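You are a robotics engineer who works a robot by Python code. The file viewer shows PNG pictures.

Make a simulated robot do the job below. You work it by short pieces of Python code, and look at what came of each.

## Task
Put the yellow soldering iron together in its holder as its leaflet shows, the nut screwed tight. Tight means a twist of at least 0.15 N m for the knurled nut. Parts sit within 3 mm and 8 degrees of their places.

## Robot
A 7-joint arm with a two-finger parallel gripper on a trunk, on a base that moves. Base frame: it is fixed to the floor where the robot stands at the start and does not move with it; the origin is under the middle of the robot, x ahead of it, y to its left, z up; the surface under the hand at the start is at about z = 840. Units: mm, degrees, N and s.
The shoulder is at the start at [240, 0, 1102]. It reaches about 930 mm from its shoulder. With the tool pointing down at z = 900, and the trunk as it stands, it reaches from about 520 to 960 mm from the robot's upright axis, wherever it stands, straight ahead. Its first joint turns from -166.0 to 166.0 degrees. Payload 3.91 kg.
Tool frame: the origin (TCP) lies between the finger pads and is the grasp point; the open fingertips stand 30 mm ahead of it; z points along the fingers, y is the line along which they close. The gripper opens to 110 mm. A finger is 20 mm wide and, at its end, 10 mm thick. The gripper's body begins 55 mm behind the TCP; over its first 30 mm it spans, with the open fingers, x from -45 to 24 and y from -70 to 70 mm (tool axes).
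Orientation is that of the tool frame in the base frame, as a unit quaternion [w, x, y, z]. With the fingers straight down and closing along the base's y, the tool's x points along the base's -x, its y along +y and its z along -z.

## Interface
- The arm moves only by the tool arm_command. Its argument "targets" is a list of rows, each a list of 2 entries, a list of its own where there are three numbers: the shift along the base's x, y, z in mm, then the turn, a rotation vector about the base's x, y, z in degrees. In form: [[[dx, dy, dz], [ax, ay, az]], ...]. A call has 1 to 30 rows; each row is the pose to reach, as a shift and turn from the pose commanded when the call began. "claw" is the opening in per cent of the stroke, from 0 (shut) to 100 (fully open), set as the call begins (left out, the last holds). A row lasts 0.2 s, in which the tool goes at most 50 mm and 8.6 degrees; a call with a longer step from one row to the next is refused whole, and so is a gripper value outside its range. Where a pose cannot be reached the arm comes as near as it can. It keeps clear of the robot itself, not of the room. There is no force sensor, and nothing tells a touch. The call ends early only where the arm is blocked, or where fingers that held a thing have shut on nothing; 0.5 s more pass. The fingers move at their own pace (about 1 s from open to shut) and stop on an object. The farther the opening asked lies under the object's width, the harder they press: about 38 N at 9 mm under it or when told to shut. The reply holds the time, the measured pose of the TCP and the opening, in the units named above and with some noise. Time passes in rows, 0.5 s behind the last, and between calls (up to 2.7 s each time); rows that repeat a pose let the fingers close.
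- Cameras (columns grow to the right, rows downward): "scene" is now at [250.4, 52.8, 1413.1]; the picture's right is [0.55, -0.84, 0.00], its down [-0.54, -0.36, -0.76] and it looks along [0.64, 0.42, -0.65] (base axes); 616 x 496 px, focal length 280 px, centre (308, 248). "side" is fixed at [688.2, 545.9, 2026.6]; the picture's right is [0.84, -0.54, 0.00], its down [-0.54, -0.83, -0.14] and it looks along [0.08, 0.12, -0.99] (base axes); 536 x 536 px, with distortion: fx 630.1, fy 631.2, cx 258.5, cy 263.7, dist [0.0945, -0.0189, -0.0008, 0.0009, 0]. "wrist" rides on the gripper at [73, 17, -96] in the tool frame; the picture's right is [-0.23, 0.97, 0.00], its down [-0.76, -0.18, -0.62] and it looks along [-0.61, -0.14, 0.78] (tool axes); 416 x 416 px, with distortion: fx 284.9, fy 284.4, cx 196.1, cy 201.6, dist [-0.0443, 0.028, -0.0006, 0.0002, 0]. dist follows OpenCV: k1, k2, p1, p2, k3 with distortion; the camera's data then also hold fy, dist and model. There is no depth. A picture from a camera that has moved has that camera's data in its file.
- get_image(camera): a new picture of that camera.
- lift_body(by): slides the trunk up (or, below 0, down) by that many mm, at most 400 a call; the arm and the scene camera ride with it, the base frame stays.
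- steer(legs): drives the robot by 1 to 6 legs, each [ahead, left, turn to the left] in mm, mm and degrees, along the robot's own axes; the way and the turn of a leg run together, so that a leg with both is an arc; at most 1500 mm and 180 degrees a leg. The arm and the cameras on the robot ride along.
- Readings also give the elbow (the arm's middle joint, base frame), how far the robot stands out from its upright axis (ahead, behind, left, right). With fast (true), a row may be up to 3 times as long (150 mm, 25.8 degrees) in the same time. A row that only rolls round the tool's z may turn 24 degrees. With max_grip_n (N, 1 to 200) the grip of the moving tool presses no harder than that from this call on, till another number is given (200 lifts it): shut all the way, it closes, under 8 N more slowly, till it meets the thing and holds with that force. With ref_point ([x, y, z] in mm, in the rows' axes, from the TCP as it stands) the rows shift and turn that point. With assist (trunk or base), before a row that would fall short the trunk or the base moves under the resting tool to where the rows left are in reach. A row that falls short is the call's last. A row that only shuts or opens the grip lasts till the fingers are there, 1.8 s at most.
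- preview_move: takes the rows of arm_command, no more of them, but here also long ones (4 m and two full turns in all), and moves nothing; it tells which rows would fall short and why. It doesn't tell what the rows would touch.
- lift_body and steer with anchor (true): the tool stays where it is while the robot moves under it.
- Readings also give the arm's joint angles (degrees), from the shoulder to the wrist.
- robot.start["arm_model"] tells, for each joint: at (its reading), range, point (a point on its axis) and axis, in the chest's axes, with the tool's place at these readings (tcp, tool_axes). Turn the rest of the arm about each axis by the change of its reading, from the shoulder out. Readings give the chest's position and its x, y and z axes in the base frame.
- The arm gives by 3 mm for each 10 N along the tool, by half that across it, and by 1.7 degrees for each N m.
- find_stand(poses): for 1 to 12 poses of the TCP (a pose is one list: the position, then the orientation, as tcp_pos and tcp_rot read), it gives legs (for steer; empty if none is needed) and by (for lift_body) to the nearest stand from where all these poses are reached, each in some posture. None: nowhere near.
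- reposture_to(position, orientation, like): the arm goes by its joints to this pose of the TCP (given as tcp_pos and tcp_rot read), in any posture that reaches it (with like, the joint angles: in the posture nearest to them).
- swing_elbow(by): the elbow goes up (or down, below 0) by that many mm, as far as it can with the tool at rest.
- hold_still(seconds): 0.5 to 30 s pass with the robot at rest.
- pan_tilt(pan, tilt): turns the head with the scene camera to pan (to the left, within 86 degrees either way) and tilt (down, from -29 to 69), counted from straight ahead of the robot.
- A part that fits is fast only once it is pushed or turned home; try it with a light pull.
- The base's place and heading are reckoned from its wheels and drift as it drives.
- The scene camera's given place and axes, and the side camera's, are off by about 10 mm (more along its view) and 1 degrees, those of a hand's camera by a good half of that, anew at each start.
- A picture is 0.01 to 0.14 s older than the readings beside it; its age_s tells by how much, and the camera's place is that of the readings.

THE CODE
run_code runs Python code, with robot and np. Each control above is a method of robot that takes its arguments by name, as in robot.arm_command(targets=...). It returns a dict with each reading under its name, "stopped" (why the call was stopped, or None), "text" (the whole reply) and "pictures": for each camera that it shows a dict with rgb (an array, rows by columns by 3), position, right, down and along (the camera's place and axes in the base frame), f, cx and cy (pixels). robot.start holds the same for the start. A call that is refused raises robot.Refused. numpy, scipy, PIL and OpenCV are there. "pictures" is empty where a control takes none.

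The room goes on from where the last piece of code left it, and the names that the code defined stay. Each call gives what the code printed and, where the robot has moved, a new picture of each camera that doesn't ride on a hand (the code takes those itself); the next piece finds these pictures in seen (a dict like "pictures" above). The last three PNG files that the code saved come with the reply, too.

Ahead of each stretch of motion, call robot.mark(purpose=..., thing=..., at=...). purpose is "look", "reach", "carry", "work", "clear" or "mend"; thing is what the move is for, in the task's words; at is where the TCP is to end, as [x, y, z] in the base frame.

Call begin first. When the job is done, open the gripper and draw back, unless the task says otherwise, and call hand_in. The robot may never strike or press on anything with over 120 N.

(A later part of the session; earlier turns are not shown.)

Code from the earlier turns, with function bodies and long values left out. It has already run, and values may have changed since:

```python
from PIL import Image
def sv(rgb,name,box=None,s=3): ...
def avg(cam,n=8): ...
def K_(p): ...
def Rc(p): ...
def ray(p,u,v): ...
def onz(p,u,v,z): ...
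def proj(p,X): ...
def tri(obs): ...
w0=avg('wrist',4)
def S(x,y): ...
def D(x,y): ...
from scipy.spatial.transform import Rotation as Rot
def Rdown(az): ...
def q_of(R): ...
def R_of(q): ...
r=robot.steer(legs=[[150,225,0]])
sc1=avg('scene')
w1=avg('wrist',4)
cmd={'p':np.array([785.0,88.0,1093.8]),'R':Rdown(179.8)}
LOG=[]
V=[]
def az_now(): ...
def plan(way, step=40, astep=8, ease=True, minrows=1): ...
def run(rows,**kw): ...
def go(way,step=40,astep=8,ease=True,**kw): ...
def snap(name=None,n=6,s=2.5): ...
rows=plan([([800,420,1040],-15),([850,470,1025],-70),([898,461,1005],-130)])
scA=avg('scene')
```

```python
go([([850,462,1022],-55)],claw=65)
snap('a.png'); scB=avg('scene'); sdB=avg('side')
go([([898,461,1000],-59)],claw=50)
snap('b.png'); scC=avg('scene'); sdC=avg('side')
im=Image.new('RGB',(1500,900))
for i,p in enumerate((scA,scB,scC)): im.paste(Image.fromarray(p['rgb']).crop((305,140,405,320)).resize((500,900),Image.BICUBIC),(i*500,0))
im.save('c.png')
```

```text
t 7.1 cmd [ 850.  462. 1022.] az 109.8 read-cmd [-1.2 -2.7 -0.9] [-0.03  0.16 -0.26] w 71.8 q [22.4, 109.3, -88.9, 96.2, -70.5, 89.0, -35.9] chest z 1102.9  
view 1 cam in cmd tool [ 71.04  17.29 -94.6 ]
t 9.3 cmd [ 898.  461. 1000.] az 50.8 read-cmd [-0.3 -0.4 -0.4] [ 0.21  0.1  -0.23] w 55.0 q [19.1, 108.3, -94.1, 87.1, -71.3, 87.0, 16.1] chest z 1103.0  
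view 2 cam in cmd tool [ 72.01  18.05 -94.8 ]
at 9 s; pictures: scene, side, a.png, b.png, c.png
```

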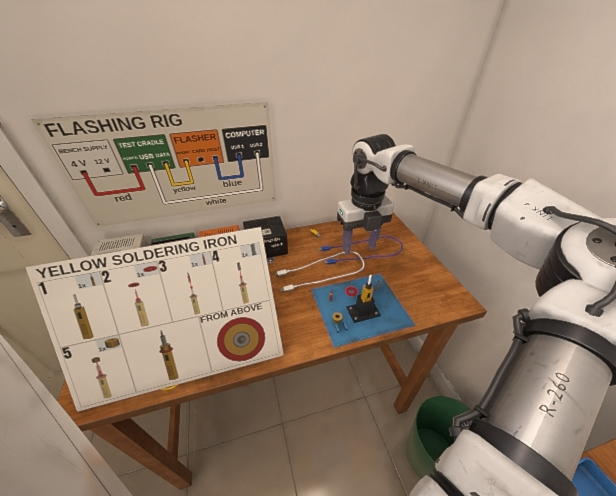

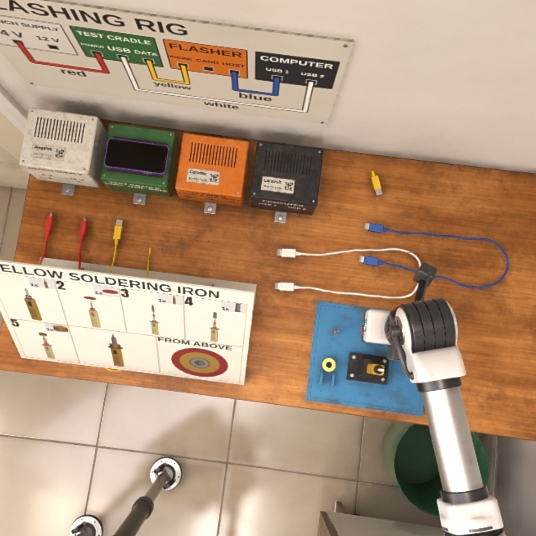

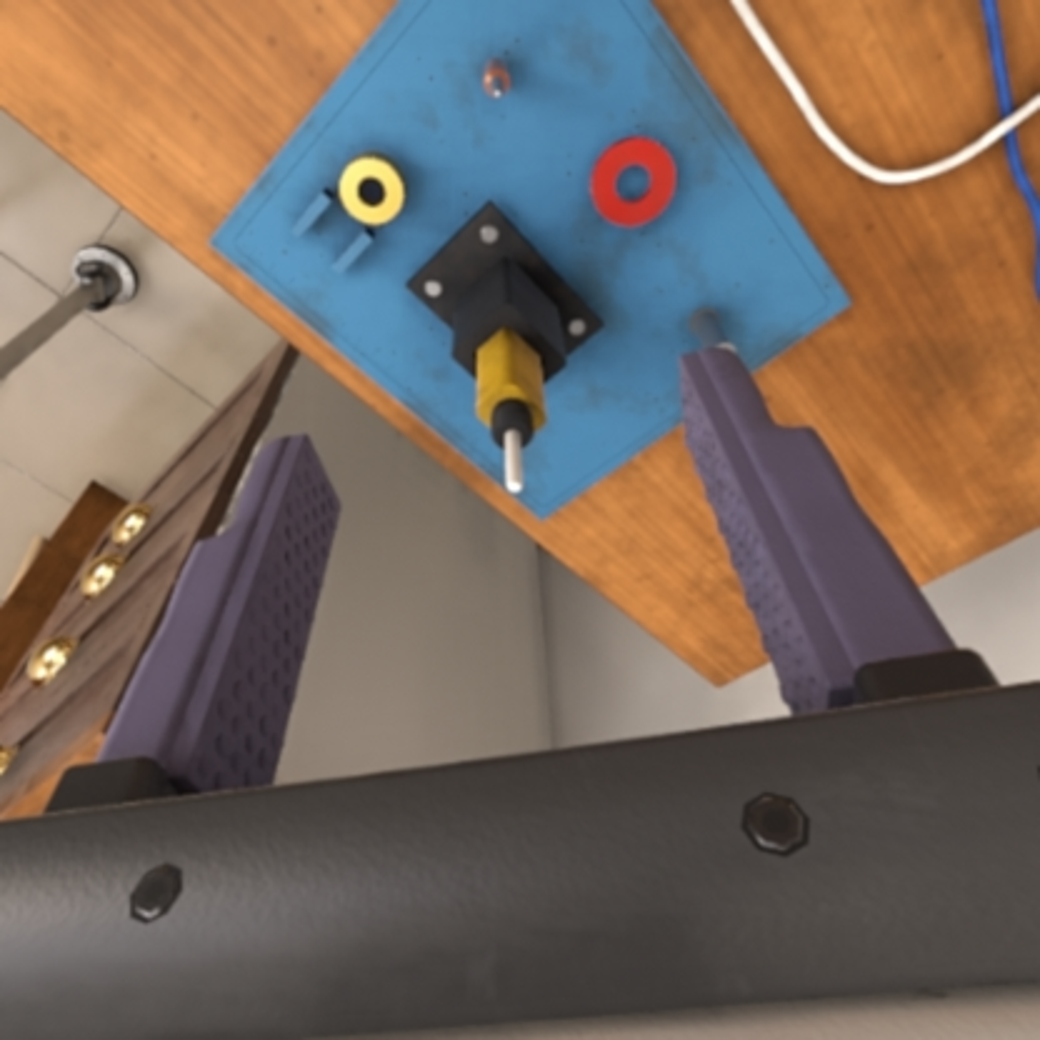

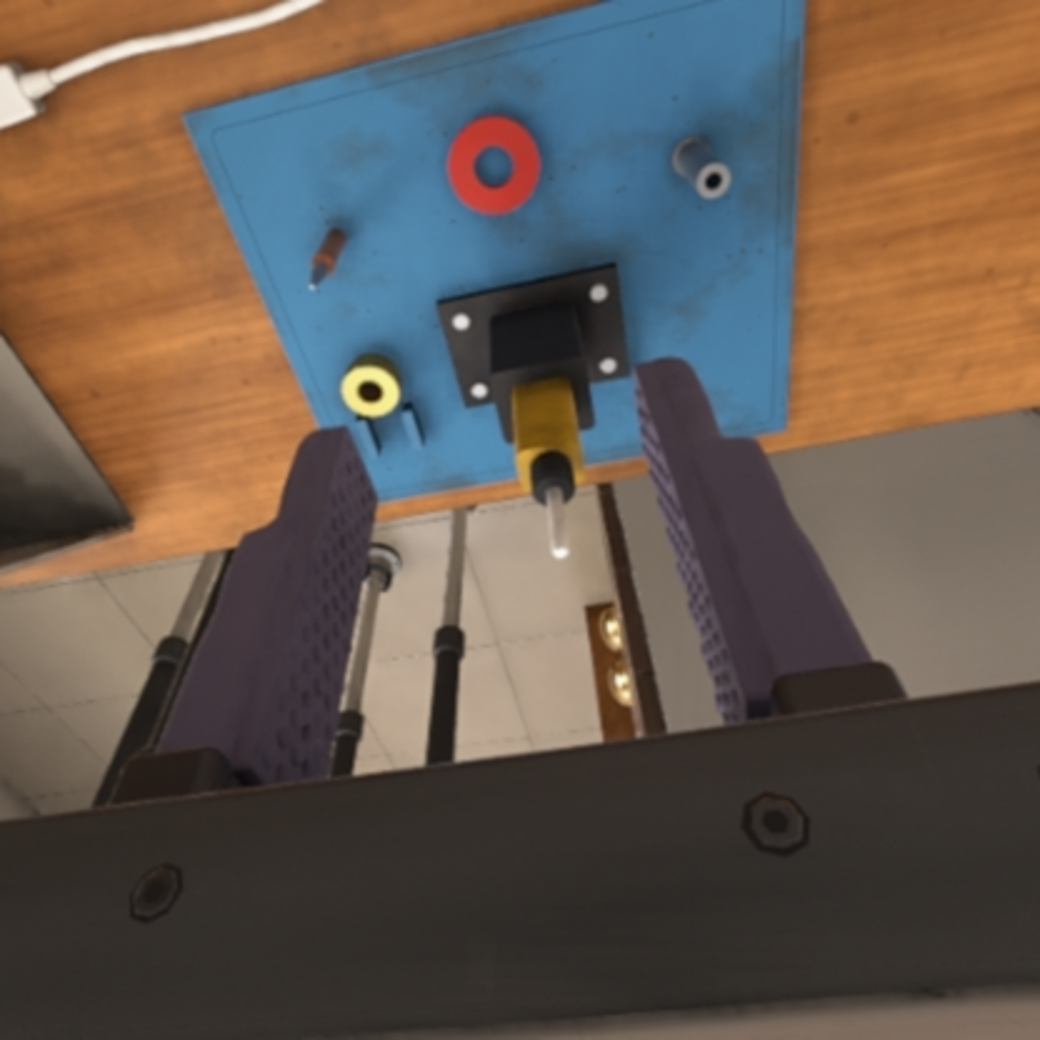

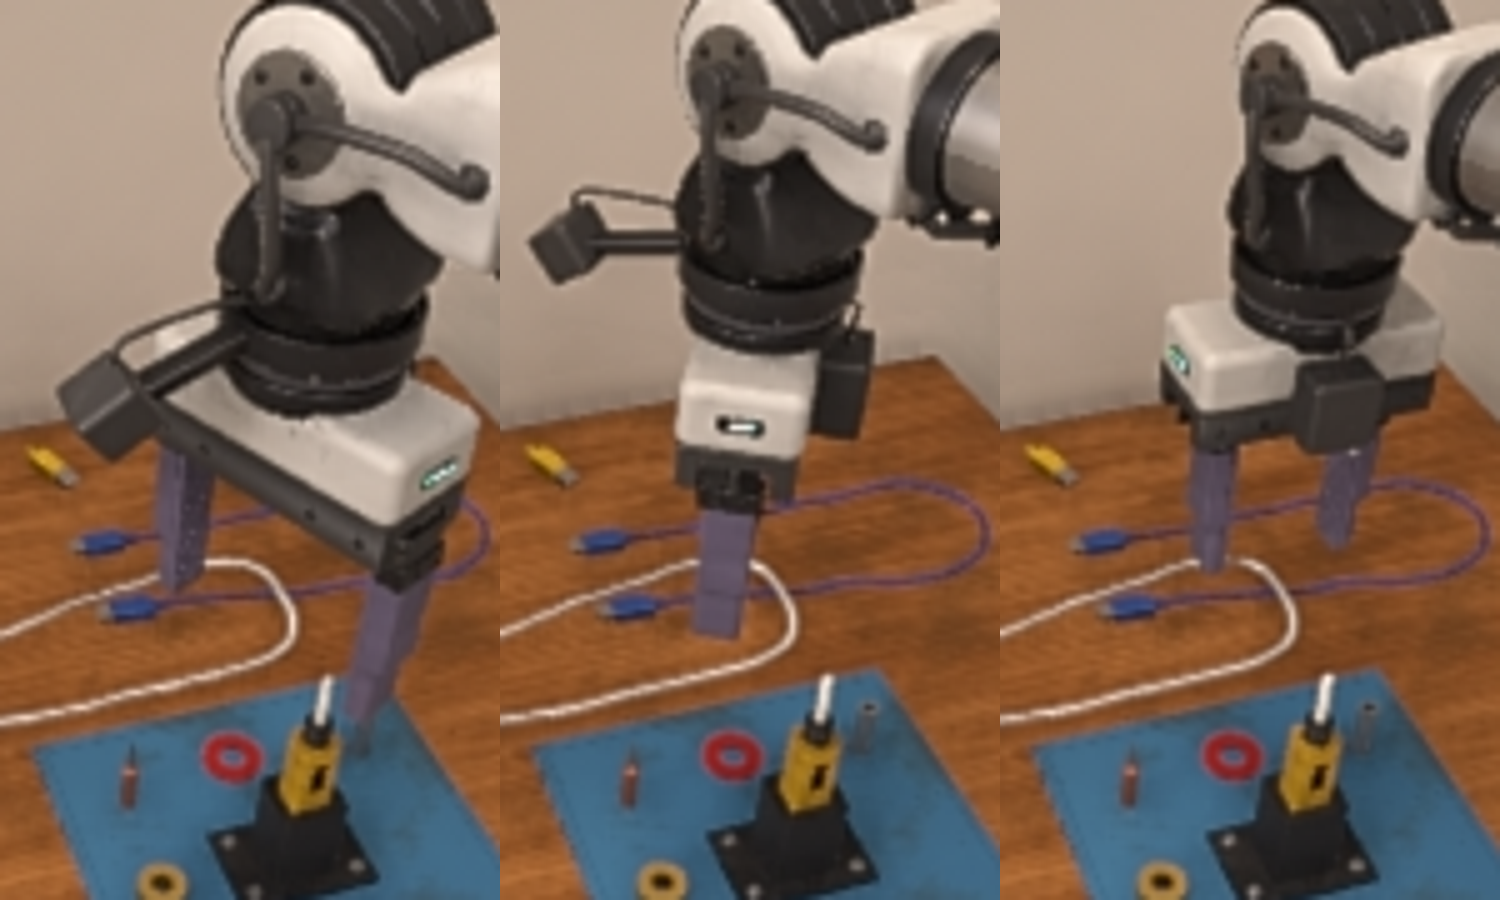

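```python
from scipy.optimize import least_squares
from scipy import ndimage as ndi
KW,DW=K_(V[0])
Rn=np.mean([R_of(v['r']['tcp_rot']).T@Rc(v) for v in V],0); U,_,Wt=np.linalg.svd(Rn); Rn=U@Wt
for v in V:
    Rt=R_of(v['r']['tcp_rot']); print(Rt.T@(v['position']-np.array(v['r']['tcp_pos'])), np.degrees(Rot.from_matrix(Rt.T@Rc(v)@Rn.T).as_rotvec()), np.degrees(Rot.from_matrix(Rc(v)@Rn.T@v['cR'].T).as_rotvec()))
man={0:{'sFL':(513,234),'sBL':(586,249),'sFR':(487,350),'ring':(680.5,322.5),'nut':(572,134),'slv':(617,473),'tip':(740,208),'heat':(555,465),'mBL':(866,102),'mBR':(676,506),'mFR':(359,452),'tFR':(314,672)},
1:{'sFL':(433,288),'sBL':(489,234),'sBR':(577,327),'ring':(633,183),'nut':(371,191),'tip':(497,85),'heat':(514,485),'mFL':(210,243),'mBR':(852,301),'mFR':(542,518),'tFR':(720,686)},
2:{'sFL':(479,390),'sBL':(461,322),'sBR':(599,292),'sFR':(608,366),'ring':(494,166),'nut':(370,391),'slv':(713,180),'tip':(312,287),'heat':(560,551),'mBL':(184,115),'mFR':(787,431)}}
def blob(v,u,w,rad=6):
    g=v['rgb'].astype(float).mean(2)
    for it in range(4):
        yy,xx=np.mgrid[:g.shape[0],:g.shape[1]]; m=(xx-u)**2+(yy-w)**2<=rad**2
        lo=np.percentile(g[m],15); hi=np.percentile(g[m],85)
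        a=np.clip((g[m]-lo-.2*(hi-lo))/(.4*(hi-lo)),0,1); u=(a*xx[m]).sum()/a.sum(); w=(a*yy[m]).sum()/a.sum()
    return u,w
OBS={}
for i,d in man.items():
    for k,(x,y) in d.items():
        u,w=x/2.5-.5,y/2.5-.5
        if k[0]=='s' and k!='slv': u,w=blob(V[i],u,w,5.5); OBS[i,k]=(u,w,.2)
        else: OBS[i,k]=(u,w,.5)
def pj(c):
    c=np.atleast_2d(c); x=c[:,0]/c[:,2]; y=c[:,1]/c[:,2]; r2=x*x+y*y; k1,k2,p1,p2,k3=DW
    f=1+k1*r2+k2*r2*r2
    return np.stack([KW[0,0]*(x*f+2*p1*x*y+p2*(r2+2*x*x))+KW[0,2],KW[1,1]*(y*f+p1*(r2+2*y*y)+2*p2*x*y)+KW[1,2]],1)
tn=np.array([73,17,-96.])
def BA(verbose=True):
    global PT,HT,HR,OFF
    ids=sorted({i for i,k in OBS}); names=sorted({k for i,k in OBS if sum(1 for j,l in OBS if l==k)>1})
    X0=[tri([(V[i],*OBS[i,k][:2]) for i in ids if (i,k) in OBS])[0] for k in names]
    x0=np.r_[np.zeros(12),np.zeros(6*len(ids)),np.ravel(X0)]
    def un(x):
        ht=tn+x[:3]; hr=Rot.from_rotvec(np.radians(x[3:6])).as_matrix()@Rn
        P={i:(V[i]['cp']+x[6:9]+x[12+6*j:15+6*j],Rot.from_rotvec(np.radians(x[9:12]+x[15+6*j:18+6*j])).as_matrix()@V[i]['cR']) for j,i in enumerate(ids)}
        return ht,hr,P,dict(zip(names,x[12+6*len(ids):].reshape(-1,3)))
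    def f(x):
        ht,hr,P,X=un(x); e=[x[:3]/5,x[3:6]/.6,x[6:9]/1.5,x[9:12]/.3]
        for j,i in enumerate(ids):
            e+=[x[12+6*j:15+6*j]/.4,x[15+6*j:18+6*j]/.1,(P[i][0]-V[i]['r']['tcp_pos'])/.7,np.degrees(Rot.from_matrix(P[i][1]@R_of(V[i]['r']['tcp_rot']).T).as_rotvec())/.2]
        for (i,k),(u,w,s) in OBS.items():
            if k in X:
                p,R=P[i]; e.append((pj(hr.T@(R.T@(X[k]-p)-ht))[0]-[u,w])/s)
        return np.concatenate(e)
    s=least_squares(f,x0,loss='soft_l1',f_scale=2); HT,HR,P,PT=un(s.x); OFF=s.x[6:12]
    sd=np.sqrt(np.diag(np.linalg.inv(s.jac.T@s.jac)))
    for i in ids: V[i]['P']=P[i]
    if verbose:
        print('cost',2*s.cost,'dof',len(s.fun)-len(x0),'HT',HT,'+-',sd[:3],'rot',s.x[3:6],'+-',sd[3:6],'off',OFF)
        for j,i in enumerate(ids): print(i,s.x[12+6*j:18+6*j],{k:tuple(np.round(pj(HR.T@(P[i][1].T@(PT[k]-P[i][0])-HT))[0]-OBS[i,k][:2],1).tolist()) for (ii,k) in OBS if ii==i and k in PT})
        for j,k in enumerate(names): print(k,PT[k],sd[12+6*len(ids)+3*j:][:3])
BA()
```

```text
[ 73.58  16.59 -96.16] [ 0.01  0.05 -0.03] [-0.21  0.19  0.17]
[ 73.31  18.73 -95.52] [0.01 0.09 0.08] [ 0.05  0.2  -0.34]
[ 72.75  17.39 -95.14] [-0.02 -0.14 -0.05] [ 0.09  0.17 -0.18]
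cost 37.62196904853062 dof 45 HT [ 73.07  16.56 -95.95] +- [2.94 1.49 5.  ] rot [ 0.09 -0.23  0.02] +- [0.14 0.34 0.56] off [-0.27 -1.37 -0.45  0.    0.1  -0.1 ]
0 [ 0.32 -0.02  0.19 -0.05 -0.03  0.1 ] {'sFL': (-0.0, 0.1), 'sBL': (-0.0, 0.0), 'sFR': (-0.0, 0.0), 'ring': (0.1, 0.1), 'nut': (-0.0, -0.1), 'slv': (0.1, -0.1), 'tip': (0.1, -0.4), 'heat': (-0.1, -0.0), 'mBL': (0.2, -0.1), 'mBR': (0.1, -0.3), 'mFR': (-0.0, 0.3), 'tFR': (-0.0, 0.1)}
1 [-0.42 -0.21 -0.23  0.04  0.05 -0.1 ] {'sFL': (-0.0, -0.3), 'sBL': (-0.0, -0.0), 'sBR': (0.0, -0.0), 'ring': (-0.2, -0.1), 'nut': (0.2, -0.2), 'tip': (0.1, 2.2), 'heat': (0.1, 0.0), 'mBR': (0.1, 0.2), 'mFR': (-0.3, 0.5), 'tFR': (-0.0, -0.0)}
2 [ 0.05  0.14  0.    0.01 -0.   -0.01] {'sFL': (0.1, 0.1), 'sBL': (0.0, -0.0), 'sBR': (0.0, 0.0), 'sFR': (-0.0, -0.0), 'ring': (0.1, -0.0), 'nut': (0.1, 0.3), 'slv': (0.1, 0.1), 'tip': (-0.7, -0.6), 'heat': (-0.1, -0.0), 'mBL': (0.2, 0.0), 'mFR': (-0.3, -0.6)}
heat [861.5  408.21 947.85] [0.66 0.62 5.94]
mBL [850.32 564.   809.89] [1.78 3.12 7.78]
mBR [1019.81  424.81  804.64] [3.63 1.95 8.73]
mFR [897.05 281.63 808.17] [1.61 2.71 8.12]
nut [801.86 453.09 824.07] [1.52 1.31 7.54]
ring [905.17 465.07 812.96] [1.17 1.4  7.87]
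sBL [849.55 439.35 817.72] [0.83 0.94 7.65]
sBR [893.86 402.68 817.82] [0.84 0.84 7.79]
sFL [828.05 413.44 817.53] [1.02 0.81 7.64]
sFR [872.24 377.01 817.73] [0.75 0.93 7.71]
slv [952.21 408.67 842.78] [1.8  1.22 7.52]
tFR [1056.66  125.22  792.44] [5.6  7.05 9.61]
tip [845.89 498.35 861.17] [1.23 1.85 7.02]
at 9 s; pictures: none, as the robot has not moved
```

```python
from PIL import ImageDraw
def crop(rgb,box,s,gam=1.0,grid=10,marks=None):
    a=(255*(np.asarray(rgb)/255.)**gam).astype(np.uint8)
    im=Image.fromarray(a).crop(box); im=im.resize((im.width*s,im.height*s),Image.BICUBIC); d=ImageDraw.Draw(im)
    if grid:
        for u in range(-(-box[0]//grid)*grid,box[2],grid):
            x=(u-box[0]+.5)*s; d.line([x,0,x,8],fill='white'); d.text((x+2,8),str(u),fill='white')
        for w in range(-(-box[1]//grid)*grid,box[3],grid):
            y=(w-box[1]+.5)*s; d.line([0,y,8,y],fill='white'); d.text((10,y-5),str(w),fill='white')
    for pts_,col in (marks or []):
        for u,w in pts_:
            x=(u-box[0]+.5)*s;y=(w-box[1]+.5)*s; d.ellipse([x-1.2,y-1.2,x+1.2,y+1.2],fill=col)
    return im
def tile(ims,nc,name):
    w=max(i.width for i in ims);h=max(i.height for i in ims); nr=-(-len(ims)//nc)
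    o=Image.new('RGB',(w*nc,h*nr))
    for k,i in enumerate(ims): o.paste(i,((k%nc)*w,(k//nc)*h))
    o.save(name)
def pt(X): return pj((np.atleast_2d(X)-HT)@HR)
FV=[(w0,109.7),(V[0],87.9),(V[1],71.6),(V[2],55.0)]
for sg,nm in((-1,'a.png'),(1,'b.png')):
    ims=[]
    for v,w in FV:
        c=pt([0,sg*w/2,25])[0].astype(int)
        m=[[x,sg*w/2,30] for x in np.linspace(-10,10,11)]+[[x,sg*w/2,z] for x in(-10,10) for z in np.arange(-30,30,3)]+[[10,sg*(w/2+y),30] for y in range(0,11,2)]
        ims.append(crop(v['rgb'],(c[0]-35,c[1]-30,c[0]+35,c[1]+40),8,.7,marks=[(pt(m),'lime')]))
    tile(ims,2,nm)
```

```text
at 9 s; pictures: a.png, b.png
```

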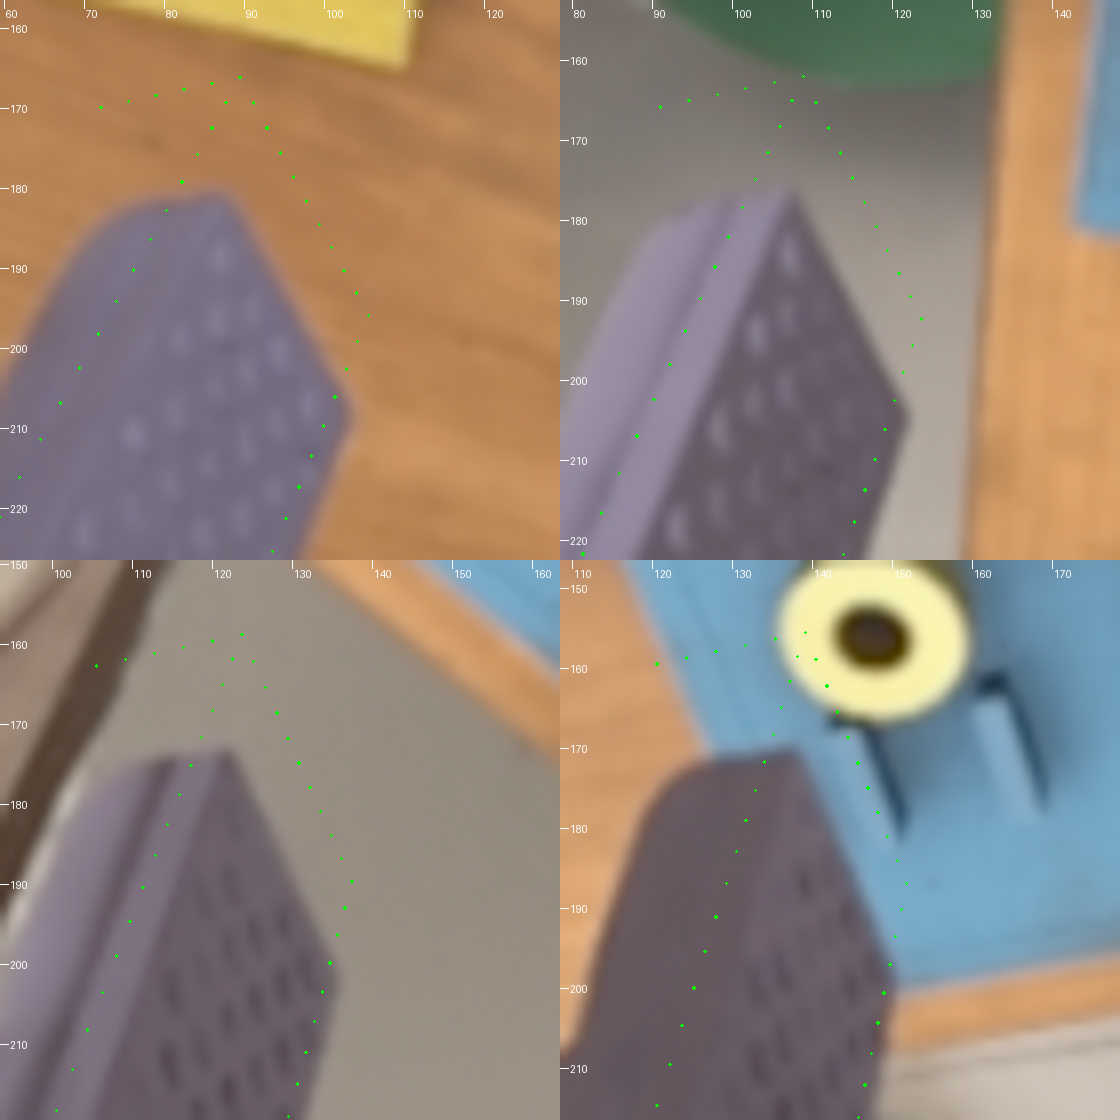

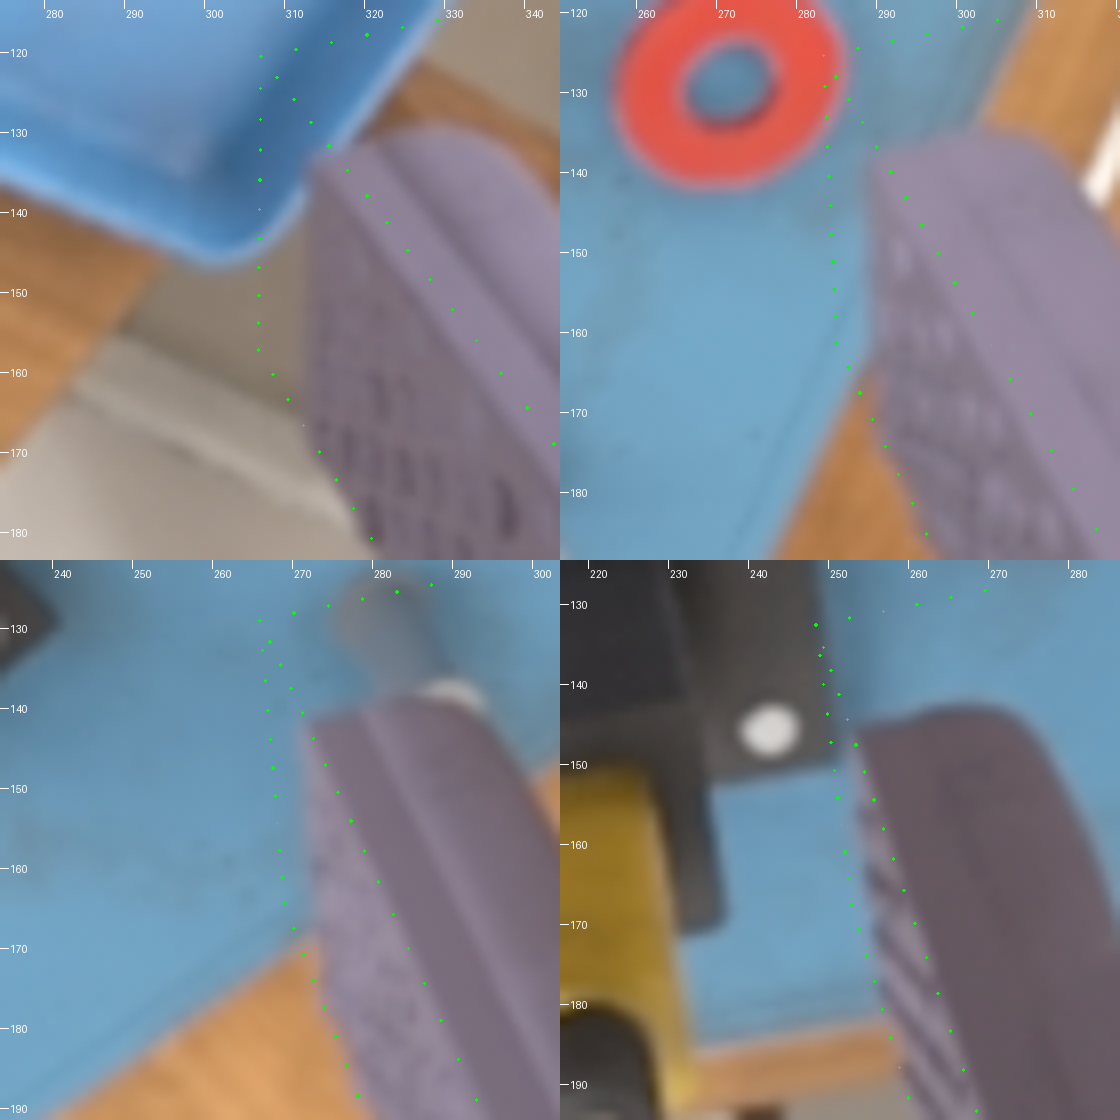

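```python
FO=[(109.7,-1,1,88.1,180.1),(109.7,-1,-1,104.1,207.9),(87.9,-1,1,107.6,175.7),(87.9,-1,-1,122.4,204.1),(71.6,-1,1,122.5,172.8),(71.6,-1,-1,136.4,200.8),(55,-1,1,138.1,169.6),(55,-1,-1,151,198.2),
(109.7,1,1,313.3,133.1),(109.7,1,-1,312.3,166.6),(87.9,1,1,289,137.5),(87.9,1,-1,289.6,171),(71.6,1,1,271.1,141.4),(71.6,1,-1,272.9,174),(55,1,1,252.3,145.3),(55,1,-1,255.6,177.6)]
def BA(verbose=True,show=None):
    global PT,HT,HR,OFF,PADA
    ids=sorted({i for i,k in OBS}); names=sorted({k for i,k in OBS if sum(1 for j,l in OBS if l==k)>1})
    X0=[PT[k] if k in PT else tri([(V[i],*OBS[i,k][:2]) for i in ids if (i,k) in OBS])[0] for k in names]
    x0=np.r_[np.zeros(12),np.zeros(6*len(ids)),np.ravel(X0),9.]
    F=np.array(FO)
    def un(x):
        ht=tn+x[:3]; hr=Rot.from_rotvec(np.radians(x[3:6])).as_matrix()@Rn
        P={i:(V[i]['cp']+x[6:9]+x[12+6*j:15+6*j],Rot.from_rotvec(np.radians(x[9:12]+x[15+6*j:18+6*j])).as_matrix()@V[i]['cR']) for j,i in enumerate(ids)}
        return ht,hr,P,dict(zip(names,x[12+6*len(ids):-1].reshape(-1,3)))
    def fres(x,ht,hr): return pj((np.stack([F[:,2]*x[-1],F[:,1]*F[:,0]/2,30+0*F[:,0]],1)-ht)@hr)-F[:,3:]
    def f(x):
        ht,hr,P,X=un(x); e=[x[:3]/6,x[3:6]/.6,x[6:9]/1.5,x[9:12]/.3,fres(x,ht,hr).ravel()/.5]
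        for g in (['sFL','sBL','sFR','sBR'],['mBL','mBR','mFR','mFL']):
            z=np.array([X[k][2] for k in g if k in X]); e.append((z-z.mean())/.1)
        for j,i in enumerate(ids):
            e+=[x[12+6*j:15+6*j]/V[i].get('sp',.4),x[15+6*j:18+6*j]/(V[i].get('sp',.4)/4),(P[i][0]-V[i]['r']['tcp_pos'])/.7,np.degrees(Rot.from_matrix(P[i][1]@R_of(V[i]['r']['tcp_rot']).T).as_rotvec())/.2]
            ks=[k for k in names if (i,k) in OBS]; o=np.array([OBS[i,k] for k in ks]); p,R=P[i]
            e.append(((pj(((np.array([X[k] for k in ks])-p)@R-ht)@hr)-o[:,:2])/o[:,2:]).ravel())
        return np.concatenate(e)
    s=least_squares(f,x0); s=least_squares(f,s.x,loss='soft_l1',f_scale=2); HT,HR,P,PT=un(s.x); OFF=s.x[6:12]; PADA=s.x[-1]
    sd=np.sqrt(np.diag(np.linalg.inv(s.jac.T@s.jac)))
    for i in ids: V[i]['P']=P[i]
    if verbose:
        print('cost',2*s.cost,'dof',len(s.fun)-len(x0),'HT',HT,'+-',sd[:3],'rot',s.x[3:6],'+-',sd[3:6],'off',OFF,'pad',PADA,'finger rms',fres(s.x,HT,HR).std())
        for j,i in enumerate(ids): print(i,s.x[12+6*j:18+6*j],{k:tuple(np.round(pj(HR.T@(P[i][1].T@(PT[k]-P[i][0])-HT))[0]-OBS[i,k][:2],1).tolist()) for (ii,k) in OBS if ii==i and k in PT} if show is None or i in show else '')
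        for j,k in enumerate(names): print(k,PT[k],sd[12+6*len(ids)+3*j:][:3])
OBS.pop((1,'tip'))
BA()
```

```text
cost 47.1801241445194 dof 81 HT [ 75.49  16.61 -87.24] +- [0.55 0.34 0.4 ] rot [-0.05 -0.55  0.46] +- [0.1  0.26 0.11] off [-0.27 -1.41 -0.45  0.    0.1  -0.06] pad 9.201528851399454 finger rms 0.36657254097392195
0 [ 0.22  0.18  0.12 -0.05 -0.03  0.13] {'sFL': (0.0, 0.1), 'sBL': (0.0, -0.0), 'sFR': (-0.1, -0.0), 'ring': (0.0, 0.0), 'nut': (0.0, -0.2), 'slv': (0.2, -0.2), 'tip': (-0.1, 0.1), 'heat': (0.1, -0.3), 'mBL': (-0.0, -0.2), 'mBR': (0.6, -0.1), 'mFR': (-0.1, 0.5), 'tFR': (-0.0, 0.3)}
1 [-0.32 -0.16 -0.18  0.04  0.05 -0.13] {'sFL': (-0.0, -0.1), 'sBL': (0.0, 0.0), 'sBR': (0.0, -0.0), 'ring': (-0.1, -0.1), 'nut': (0.2, -0.1), 'heat': (0.2, 0.1), 'mBR': (-0.1, 0.4), 'mFR': (-0.3, 0.5), 'tFR': (-0.1, -0.3)}
2 [ 0.06 -0.11  0.02  0.01 -0.01 -0.01] {'sFL': (0.1, 0.1), 'sBL': (-0.0, 0.0), 'sBR': (0.0, 0.0), 'sFR': (-0.0, -0.1), 'ring': (0.1, 0.0), 'nut': (0.1, 0.2), 'slv': (0.2, 0.1), 'tip': (-0.1, -0.0), 'heat': (0.1, 0.1), 'mBL': (0.1, -0.1), 'mFR': (-0.5, -0.6)}
heat [860.86 408.16 938.01] [0.54 0.65 0.88]
mBL [851.25 565.06 799.32] [0.8  1.24 2.41]
mBR [1018.26  424.85  799.31] [1.33 1.02 2.41]
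mFR [896.11 280.91 799.32] [0.91 1.38 2.41]
nut [801.57 453.83 814.12] [0.8  0.77 2.2 ]
ring [905.66 465.15 803.27] [0.72 0.8  2.44]
sBL [849.48 439.67 807.97] [0.65 0.69 2.15]
sBR [893.77 402.37 807.98] [0.66 0.75 2.15]
sFL [827.65 413.79 807.97] [0.7  0.72 2.15]
sFR [871.87 376.72 807.99] [0.68 0.8  2.15]
slv [952.62 408.19 833.27] [0.82 0.91 2.3 ]
tFR [1054.44  124.06  785.67] [3.49 4.74 5.21]
tip [846.31 498.62 851.61] [0.7  0.76 1.6 ]
at 9 s; pictures: none, as the robot has not moved
```

```python
robot.mark(purpose='reach',thing='red ring',at=[906,465,831])
go([([906,466.5,915],0)],step=40)
snap('a.png')
go([([906,466.5,855],0)],step=30)
snap('b.png')
```

```text
t 10.4 cmd [906.  466.5 915. ] az 50.8 read-cmd [-0.1 -1.   0. ] [0.1  0.05 0.02] w 55.0 q [17.3, 102.0, -100.2, 87.1, -77.2, 80.7, 16.7] chest z 1103.0  
view 3 cam in cmd tool [ 71.05  17.03 -96.7 ]
t 11.3 cmd [906.  466.5 855. ] az 50.8 read-cmd [-1.  -1.3  0. ] [0.05 0.15 0.02] w 55.0 q [16.4, 97.5, -104.4, 86.6, -81.4, 76.3, 17.2] chest z 1103.0  
view 4 cam in cmd tool [ 70.49  18.39 -94.9 ]
at 12 s; pictures: scene, side, a.png, b.png
```

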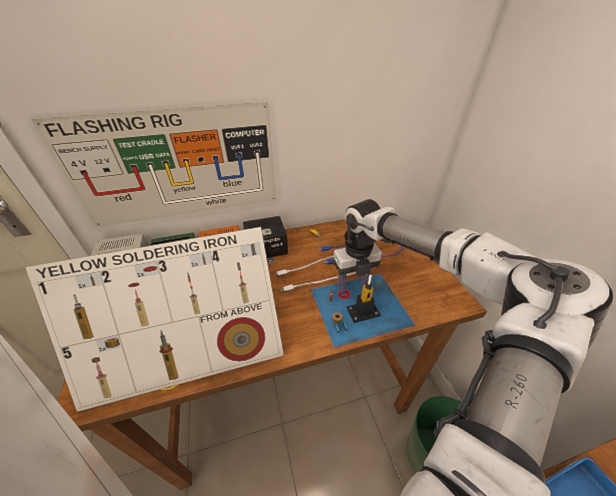

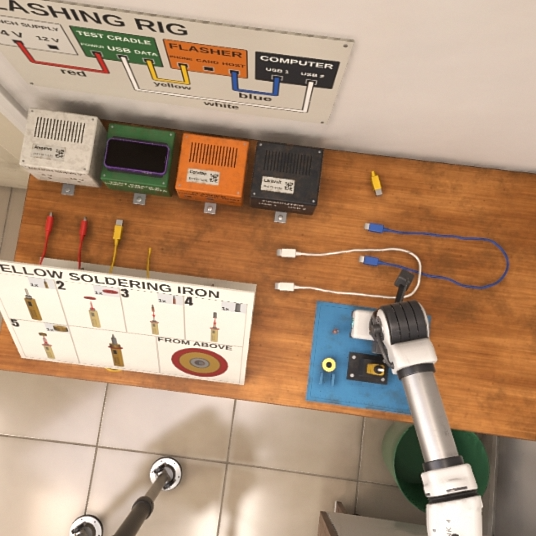

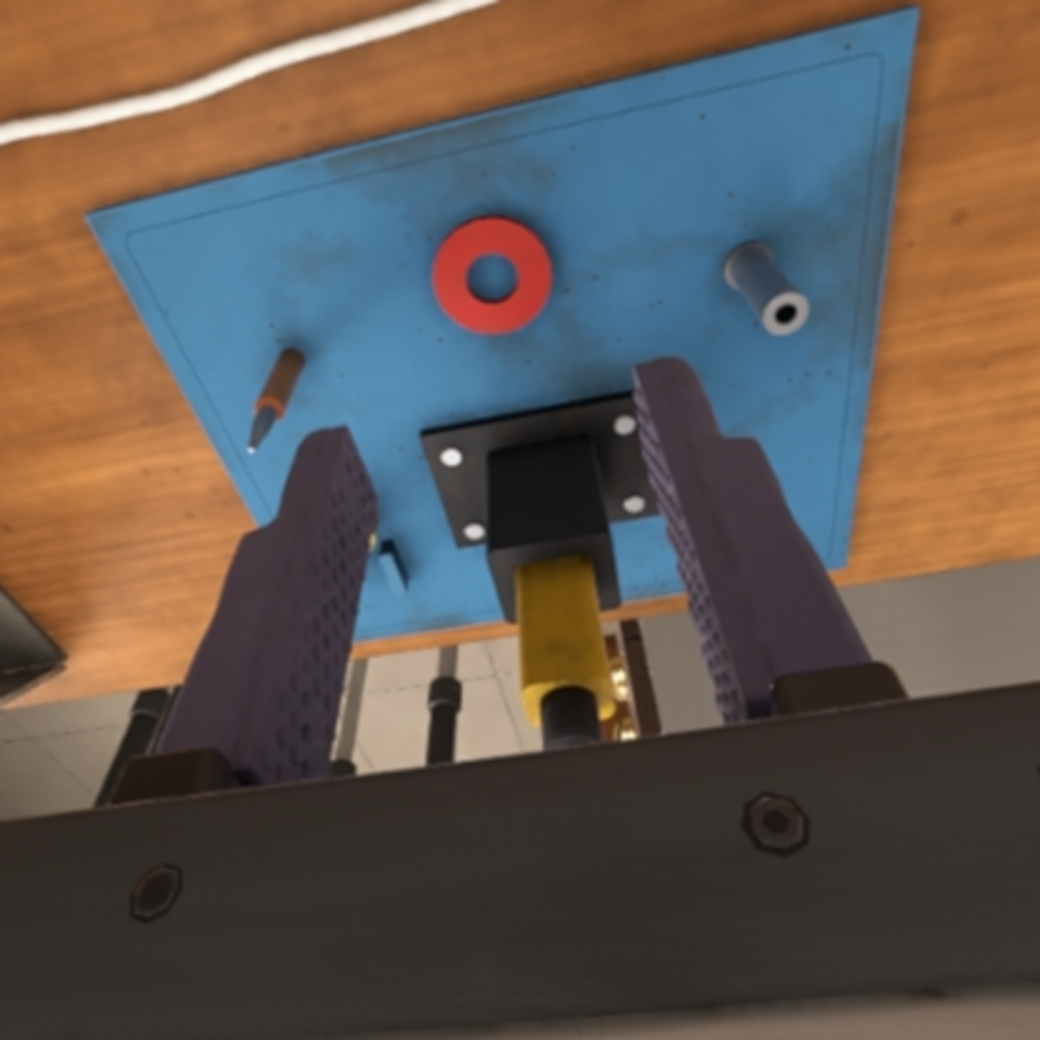

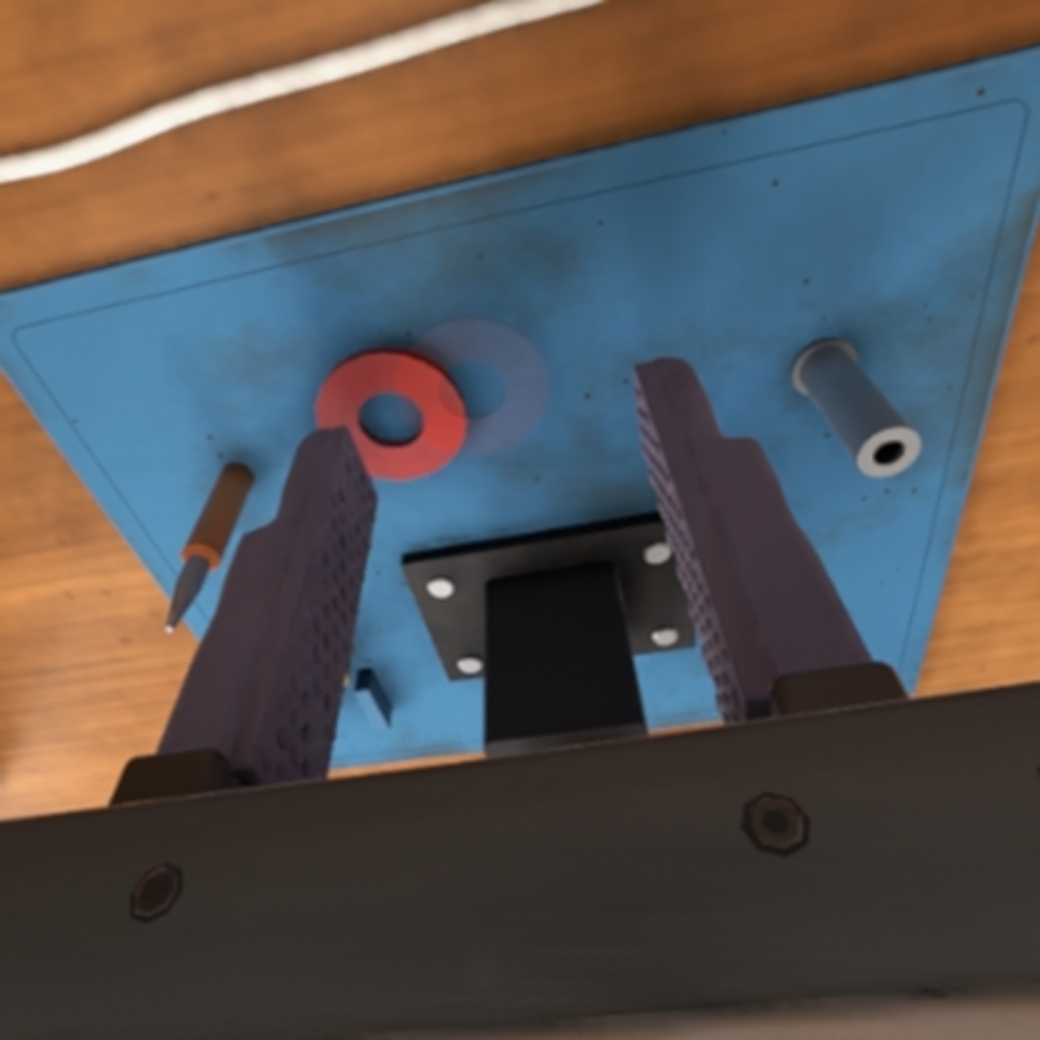

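```python
def redmask(rgb):
    a=rgb.astype(float); return (a[...,0]>2*a[...,1])&(a[...,0]>2*a[...,2])&(a[...,0]>110)&(a[...,1]<1.4*a[...,2])
for i in range(4):
    p=robot.get_image(camera='wrist')['pictures']['wrist']; print(np.array(ndi.center_of_mass(redmask(p['rgb']))))
V.pop(); snap('a.png',8)
```

```text
[164.18 157.9 ]
[164.05 157.91]
[164.09 157.91]
[164.15 157.9 ]
view 4 cam in cmd tool [ 70.55  18.47 -94.9 ]
at 12 s; pictures: a.png
```

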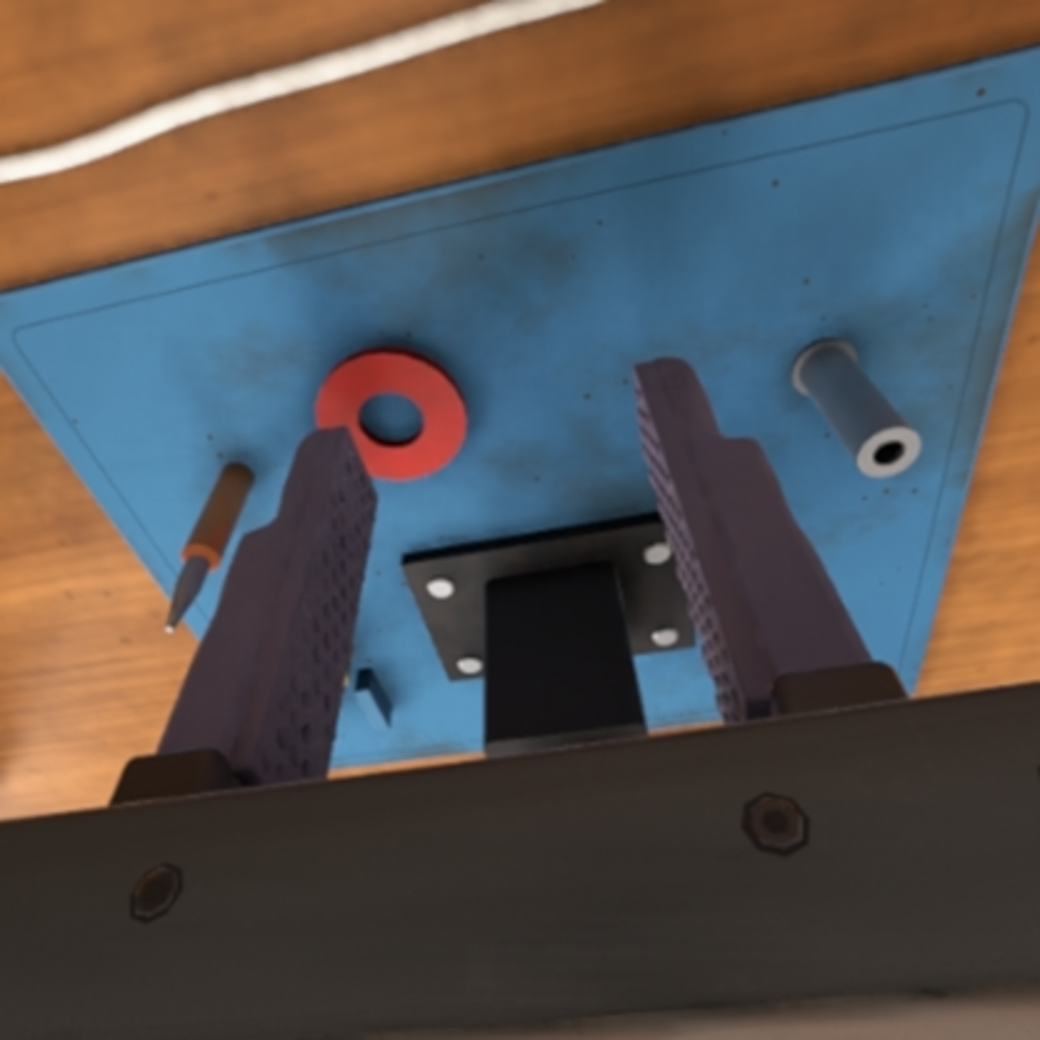

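```python
def pose(i):
    v=V[i]
    return v.get('P',(v['cp']+OFF[:3],Rot.from_rotvec(np.radians(OFF[3:])).as_matrix()@v['cR']))
def pw(i,X):
    p,R=pose(i); return pt((np.atleast_2d(np.array(X,float))-p)@R)
def cam(i):
    p,R=pose(i); M=R@HR; d=dict(V[i]); d.update(position=p+R@HT,right=M[:,0],down=M[:,1],along=M[:,2]); return d
def addman(i,d,s=2.5):
    for k,(x,y) in d.items():
        u,w=x/s-.5,y/s-.5
        if k[0]=='s' and k!='slv': u,w=blob(V[i],u,w,7); OBS[i,k]=(u,w,.2)
        else: OBS[i,k]=(u,w,.5)
addman(3,{'sFL':(474,531),'sBL':(451,457),'sFR':(633,504),'ring':(492,277),'slv':(785,312.5),'tip':(250.5,450),'mBL':(85,215),'mBR':(920,7),'mFR':(847,567)})
OBS[3,'sBR']=(*blob(V[3],625/2.5-.5,425/2.5-.5,5.5),.3)
addman(4,{'sFL':(469,665),'sBL':(440,588),'sFR':(664,636),'slv':(888.5,452),'tip':(169,629)})
def dog(i):
    if 'dog' not in V[i]:
        g=np.log(V[i]['rgb'][...,2].astype(float)+V[i]['rgb'][...,1]+10); V[i]['dog']=ndi.gaussian_filter(g,2.2)-ndi.gaussian_filter(g,.8)
        a=V[i]['rgb'].astype(float); blue=(a[...,2]>1.25*a[...,0])&(a[...,1]>1.15*a[...,0])&(a[...,2]>85)
        V[i]['blue']=ndi.binary_erosion(ndi.binary_closing(blue,iterations=2),iterations=5)
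    return V[i]['dog']
def peak(i,u,w,r=2,th=.012):
    d=dog(i); u0,w0_=int(round(u)),int(round(w))
    if not(5<u0<410 and 5<w0_<410) or not V[i]['blue'][w0_,u0]: return None
    s=d[w0_-r:w0_+r+1,u0-r:u0+r+1]; a,b=np.unravel_index(s.argmax(),s.shape)
    if s.max()<th or a in(0,2*r) or b in(0,2*r): return None
    y,x=w0_-r+a,u0-r+b
    return x+.5*(d[y,x-1]-d[y,x+1])/(d[y,x-1]-2*d[y,x]+d[y,x+1]), y+.5*(d[y-1,x]-d[y+1,x])/(d[y-1,x]-2*d[y,x]+d[y+1,x])
BA(False)
specks=[(981,91),(775,183),(806,281),(599,222),(481,256),(586,396),(536,478),(209,437),(724,132),(929,318),(886,491),(914,490),(864,498),(854,316),(896,305),(973,295),(76,421)]
for n,(x,y) in enumerate(specks):
    o=peak(4,x/2.5-.5,y/2.5-.5)
    if o is None: continue
    X=onz(cam(4),*o,PT['mBL'][2])
    for i in range(5):
        q=peak(i,*pw(i,X)[0])
        if q: OBS[i,'k%d'%n]=(*q,.3)
BA(show=[3,4])
```

```text
cost 180.2334015927282 dof 187 HT [ 74.89  16.65 -87.52] +- [0.29 0.3  0.24] rot [-0.04 -0.29  0.47] +- [0.09 0.11 0.1 ] off [-0.35 -1.29 -0.28  0.08  0.09 -0.04] pad 9.170555706854069 finger rms 0.3743491083245265
0 [ 0.44  0.2   0.21 -0.01 -0.07  0.23] 
1 [-0.28 -0.29 -0.22 -0.    0.09 -0.17] 
2 [-0.23 -0.06  0.12 -0.02  0.12 -0.07] 
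3 [-0.32 -0.1   0.03  0.01 -0.05 -0.01] {'sFL': (-0.0, -0.9), 'sBL': (-0.0, 0.4), 'sFR': (-0.4, -1.0), 'ring': (0.1, 0.1), 'slv': (0.3, 0.2), 'tip': (0.1, 0.0), 'mBL': (0.5, -0.2), 'mBR': (-0.4, -0.4), 'mFR': (-0.3, 0.3), 'sBR': (-0.0, 0.6), 'k0': (0.1, 0.0), 'k1': (-0.1, -0.1), 'k2': (0.1, 0.0), 'k3': (0.0, 0.1), 'k4': (-0.1, 0.0), 'k5': (0.1, -0.0), 'k6': (-0.2, 0.0), 'k7': (-0.0, 0.2), 'k9': (0.2, -0.1), 'k10': (0.2, 0.1), 'k11': (0.1, 0.2), 'k12': (0.1, -0.1), 'k15': (0.0, 0.0), 'k16': (0.0, 0.1)}
4 [ 0.42  0.14 -0.15  0.04 -0.06  0.05] {'sFL': (-0.1, -0.8), 'sBL': (-0.0, 0.6), 'sFR': (0.1, -0.2), 'slv': (-0.2, -0.2), 'tip': (-0.2, 0.1), 'k0': (-0.1, -0.0), 'k1': (0.0, 0.0), 'k2': (0.2, 0.1), 'k3': (0.1, 0.1), 'k4': (-0.0, -0.1), 'k5': (-0.1, 0.0), 'k6': (0.0, 0.1), 'k7': (0.0, -0.0), 'k9': (-0.2, 0.1), 'k10': (0.2, 0.0), 'k11': (0.1, -0.0), 'k12': (0.0, -0.0), 'k15': (0.1, -0.1), 'k16': (-0.1, -0.1)}
heat [860.59 408.73 938.29] [0.46 0.51 0.61]
k0 [1002.34  431.74  800.37] [0.55 0.69 1.2 ]
k1 [970.44 448.49 800.62] [0.46 0.52 0.94]
k10 [940.21 365.86 799.77] [0.51 0.63 0.85]
k11 [944.64 360.48 799.92] [0.51 0.74 0.96]
k12 [935.29 368.6  799.81] [0.52 0.85 1.12]
k15 [981.44 398.46 801.32] [0.5  0.77 1.13]
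k16 [836.17 537.52 800.32] [0.81 0.49 1.09]
k2 [962.03 428.01 800.49] [0.46 0.55 0.9 ]
k3 [944.89 469.85 801.17] [0.45 0.48 0.96]
k4 [925.78 484.42 801.61] [0.46 0.45 0.88]
k5 [914.56 445.94 800.91] [0.72 0.85 1.85]
k6 [889.44 439.96 800.56] [0.47 0.47 0.75]
k7 [852.37 509.75 801.11] [0.53 0.45 0.74]
k9 [973.06 399.42 799.56] [0.49 0.78 1.16]
mBL [850.51 566.3  799.51] [0.62 0.55 0.88]
mBR [1017.53  425.01  799.5 ] [0.62 0.65 0.89]
mFR [895.82 282.25 799.49] [0.68 0.89 0.88]
nut [801.08 454.63 813.96] [0.57 0.57 1.16]
ring [905.19 466.05 802.95] [0.5  0.5  1.03]
sBL [849.29 440.71 808.11] [0.48 0.45 0.67]
sBR [893.43 403.48 808.28] [0.47 0.49 0.68]
sFL [826.87 414.52 808.43] [0.5  0.48 0.68]
sFR [871.06 377.34 808.38] [0.5  0.54 0.68]
slv [952.04 409.16 833.83] [0.46 0.65 0.86]
tFR [1052.6   127.04  785.53] [3.04 4.1  3.76]
tip [845.94 499.31 850.97] [0.55 0.44 0.63]
at 12 s; pictures: none, as the robot has not moved
```

```python
def samp(rgb,P):
    return np.stack([ndi.map_coordinates(rgb[...,c].astype(float),[P[...,1],P[...,0]],order=3,mode='nearest') for c in range(3)],-1)
def edges(rgb,P,N,rng=2.0,th=4,wt=None):
    t=np.arange(-rng-.5,rng+.51,.125); A=samp(rgb,P[:,None]+t[None,:,None]*N[:,None])
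    d=A[:,8:]-A[:,:-8]; tt=t[4:-4]
    g=np.linalg.norm(d,axis=2) if wt is None else d@np.array(wt,float)
    k=g.argmax(1); ok=(k>0)&(k<g.shape[1]-1)&(g.max(1)>th)
    w=np.clip(g-.75*g.max(1,keepdims=True),0,None)*(abs(tt[None]-tt[k][:,None])<1.1); s=(w*tt).sum(1)/(w.sum(1)+1e-9)
    return P+s[:,None]*N,ok
def circ(c,r,a): a=np.radians(a); return np.array(c)+r*np.stack([np.cos(a),np.sin(a),0*a],1)
def cedge(i,c,r,a=np.arange(0,360,6.),pf=None,**kw):
    pf=pf or (lambda X:pw(i,X))
    P=pf(circ(c,r,a)); T=pf(circ(c,r,a+.5))-P; N=np.stack([T[:,1],-T[:,0]],1); N/=np.linalg.norm(N,axis=1)[:,None]
    N*=np.sign(((P-pf(c))*N).sum(1))[:,None]
    E,ok=edges(V[i]['rgb'],P,N,**kw); return a[ok],E[ok],N[ok]
def fitcirc(views,c,r,fixz=False,fixr=False,ang=None,**kw):
    x=np.r_[c,r].astype(float)
    for it in range(3):
        D_=[(i,*cedge(i,x[:3],x[3],np.arange(0,360,6.) if ang is None else ang+np.degrees(np.arctan2(*(cam(i)['position']-x[:3])[1::-1])),**kw)) for i in views]
        f=lambda y:np.concatenate([((pw(i,circ(y[:3],y[3],a))-E)*N).sum(1) for i,a,E,N in D_]+[[(y[2]-c[2])*(300 if fixz else .001),(y[3]-r)*(300 if fixr else .001)]])
        s=least_squares(f,x,loss='soft_l1',f_scale=.2); x=s.x
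    return x,round(float(np.median(abs(s.fun))),2),len(s.fun)
c=onz(cam(4),391/2.5-.5,416/2.5-.5,803); print(c)
print('old outer',fitcirc([0,1,2,3],PT['ring'],18)); print('old inner',fitcirc([0,1,2,3],PT['ring'],7.5))
print('new outer',fitcirc([4],c,18,fixz=True)); print('new inner',fitcirc([4],c,7.5,fixz=True))
print('sleeve top',fitcirc([0,2,3,4],PT['slv'],6),'hole',fitcirc([2,3,4],PT['slv'],3))
print('nut top',fitcirc([0,1,2],PT['nut'],13),'hole',fitcirc([0,1,2],PT['nut'],6))
for k in ('sFL','sBL','sFR','sBR'): print(k,fitcirc([i for i in range(5) if (i,k) in OBS],PT[k],3.6))
tile([crop(V[4]['rgb'],(115,125,205,205),7,.7),crop(V[4]['rgb'],(305,120,395,200),7,.7),crop(V[4]['rgb'],(45,178,135,258),7,.7),crop(V[3]['rgb'],(185,235,275,315),7,.5)],2,'a.png')
tile([crop(V[0]['rgb'],(195,135,245,195),9,.6),crop(V[1]['rgb'],(180,140,230,200),9,.6),crop(V[2]['rgb'],(195,168,245,228),9,.6),crop(V[0]['rgb'],(200,20,250,80),9,.8),crop(V[1]['rgb'],(118,52,168,112),9,.8),crop(V[2]['rgb'],(125,130,175,190),9,.8)],3,'b.png')
```

```text
[884.45 479.07 803.  ]
old outer (array([905.07, 465.96, 803.95,  17.03]), 0.11, 242)
old inner (array([905.04, 465.97, 804.31,   7.18]), 0.18, 242)
new outer (array([883.34, 478.33, 803.  ,  17.09]), 0.15, 55)
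new inner (array([883.34, 478.34, 803.  ,   7.39]), 0.09, 62)
sleeve top (array([951.95, 409.08, 834.22,   5.65]), 0.07, 182) hole (array([951.96, 409.05, 834.2 ,   2.57]), 0.1, 182)
nut top (array([801.33, 454.48, 814.92,  12.53]), 0.11, 182) hole (array([801.3 , 454.48, 814.97,   5.37]), 0.1, 182)
sFL (array([827.19, 414.62, 806.91,   3.43]), 0.13, 302)
sBL (array([849.15, 440.5 , 807.38,   3.38]), 0.17, 302)
sFR (array([871.23, 377.2 , 806.63,   3.41]), 0.14, 242)
sBR (array([893.17, 402.92, 806.77,   3.4 ]), 0.11, 182)
at 12 s; pictures: a.png, b.png
```

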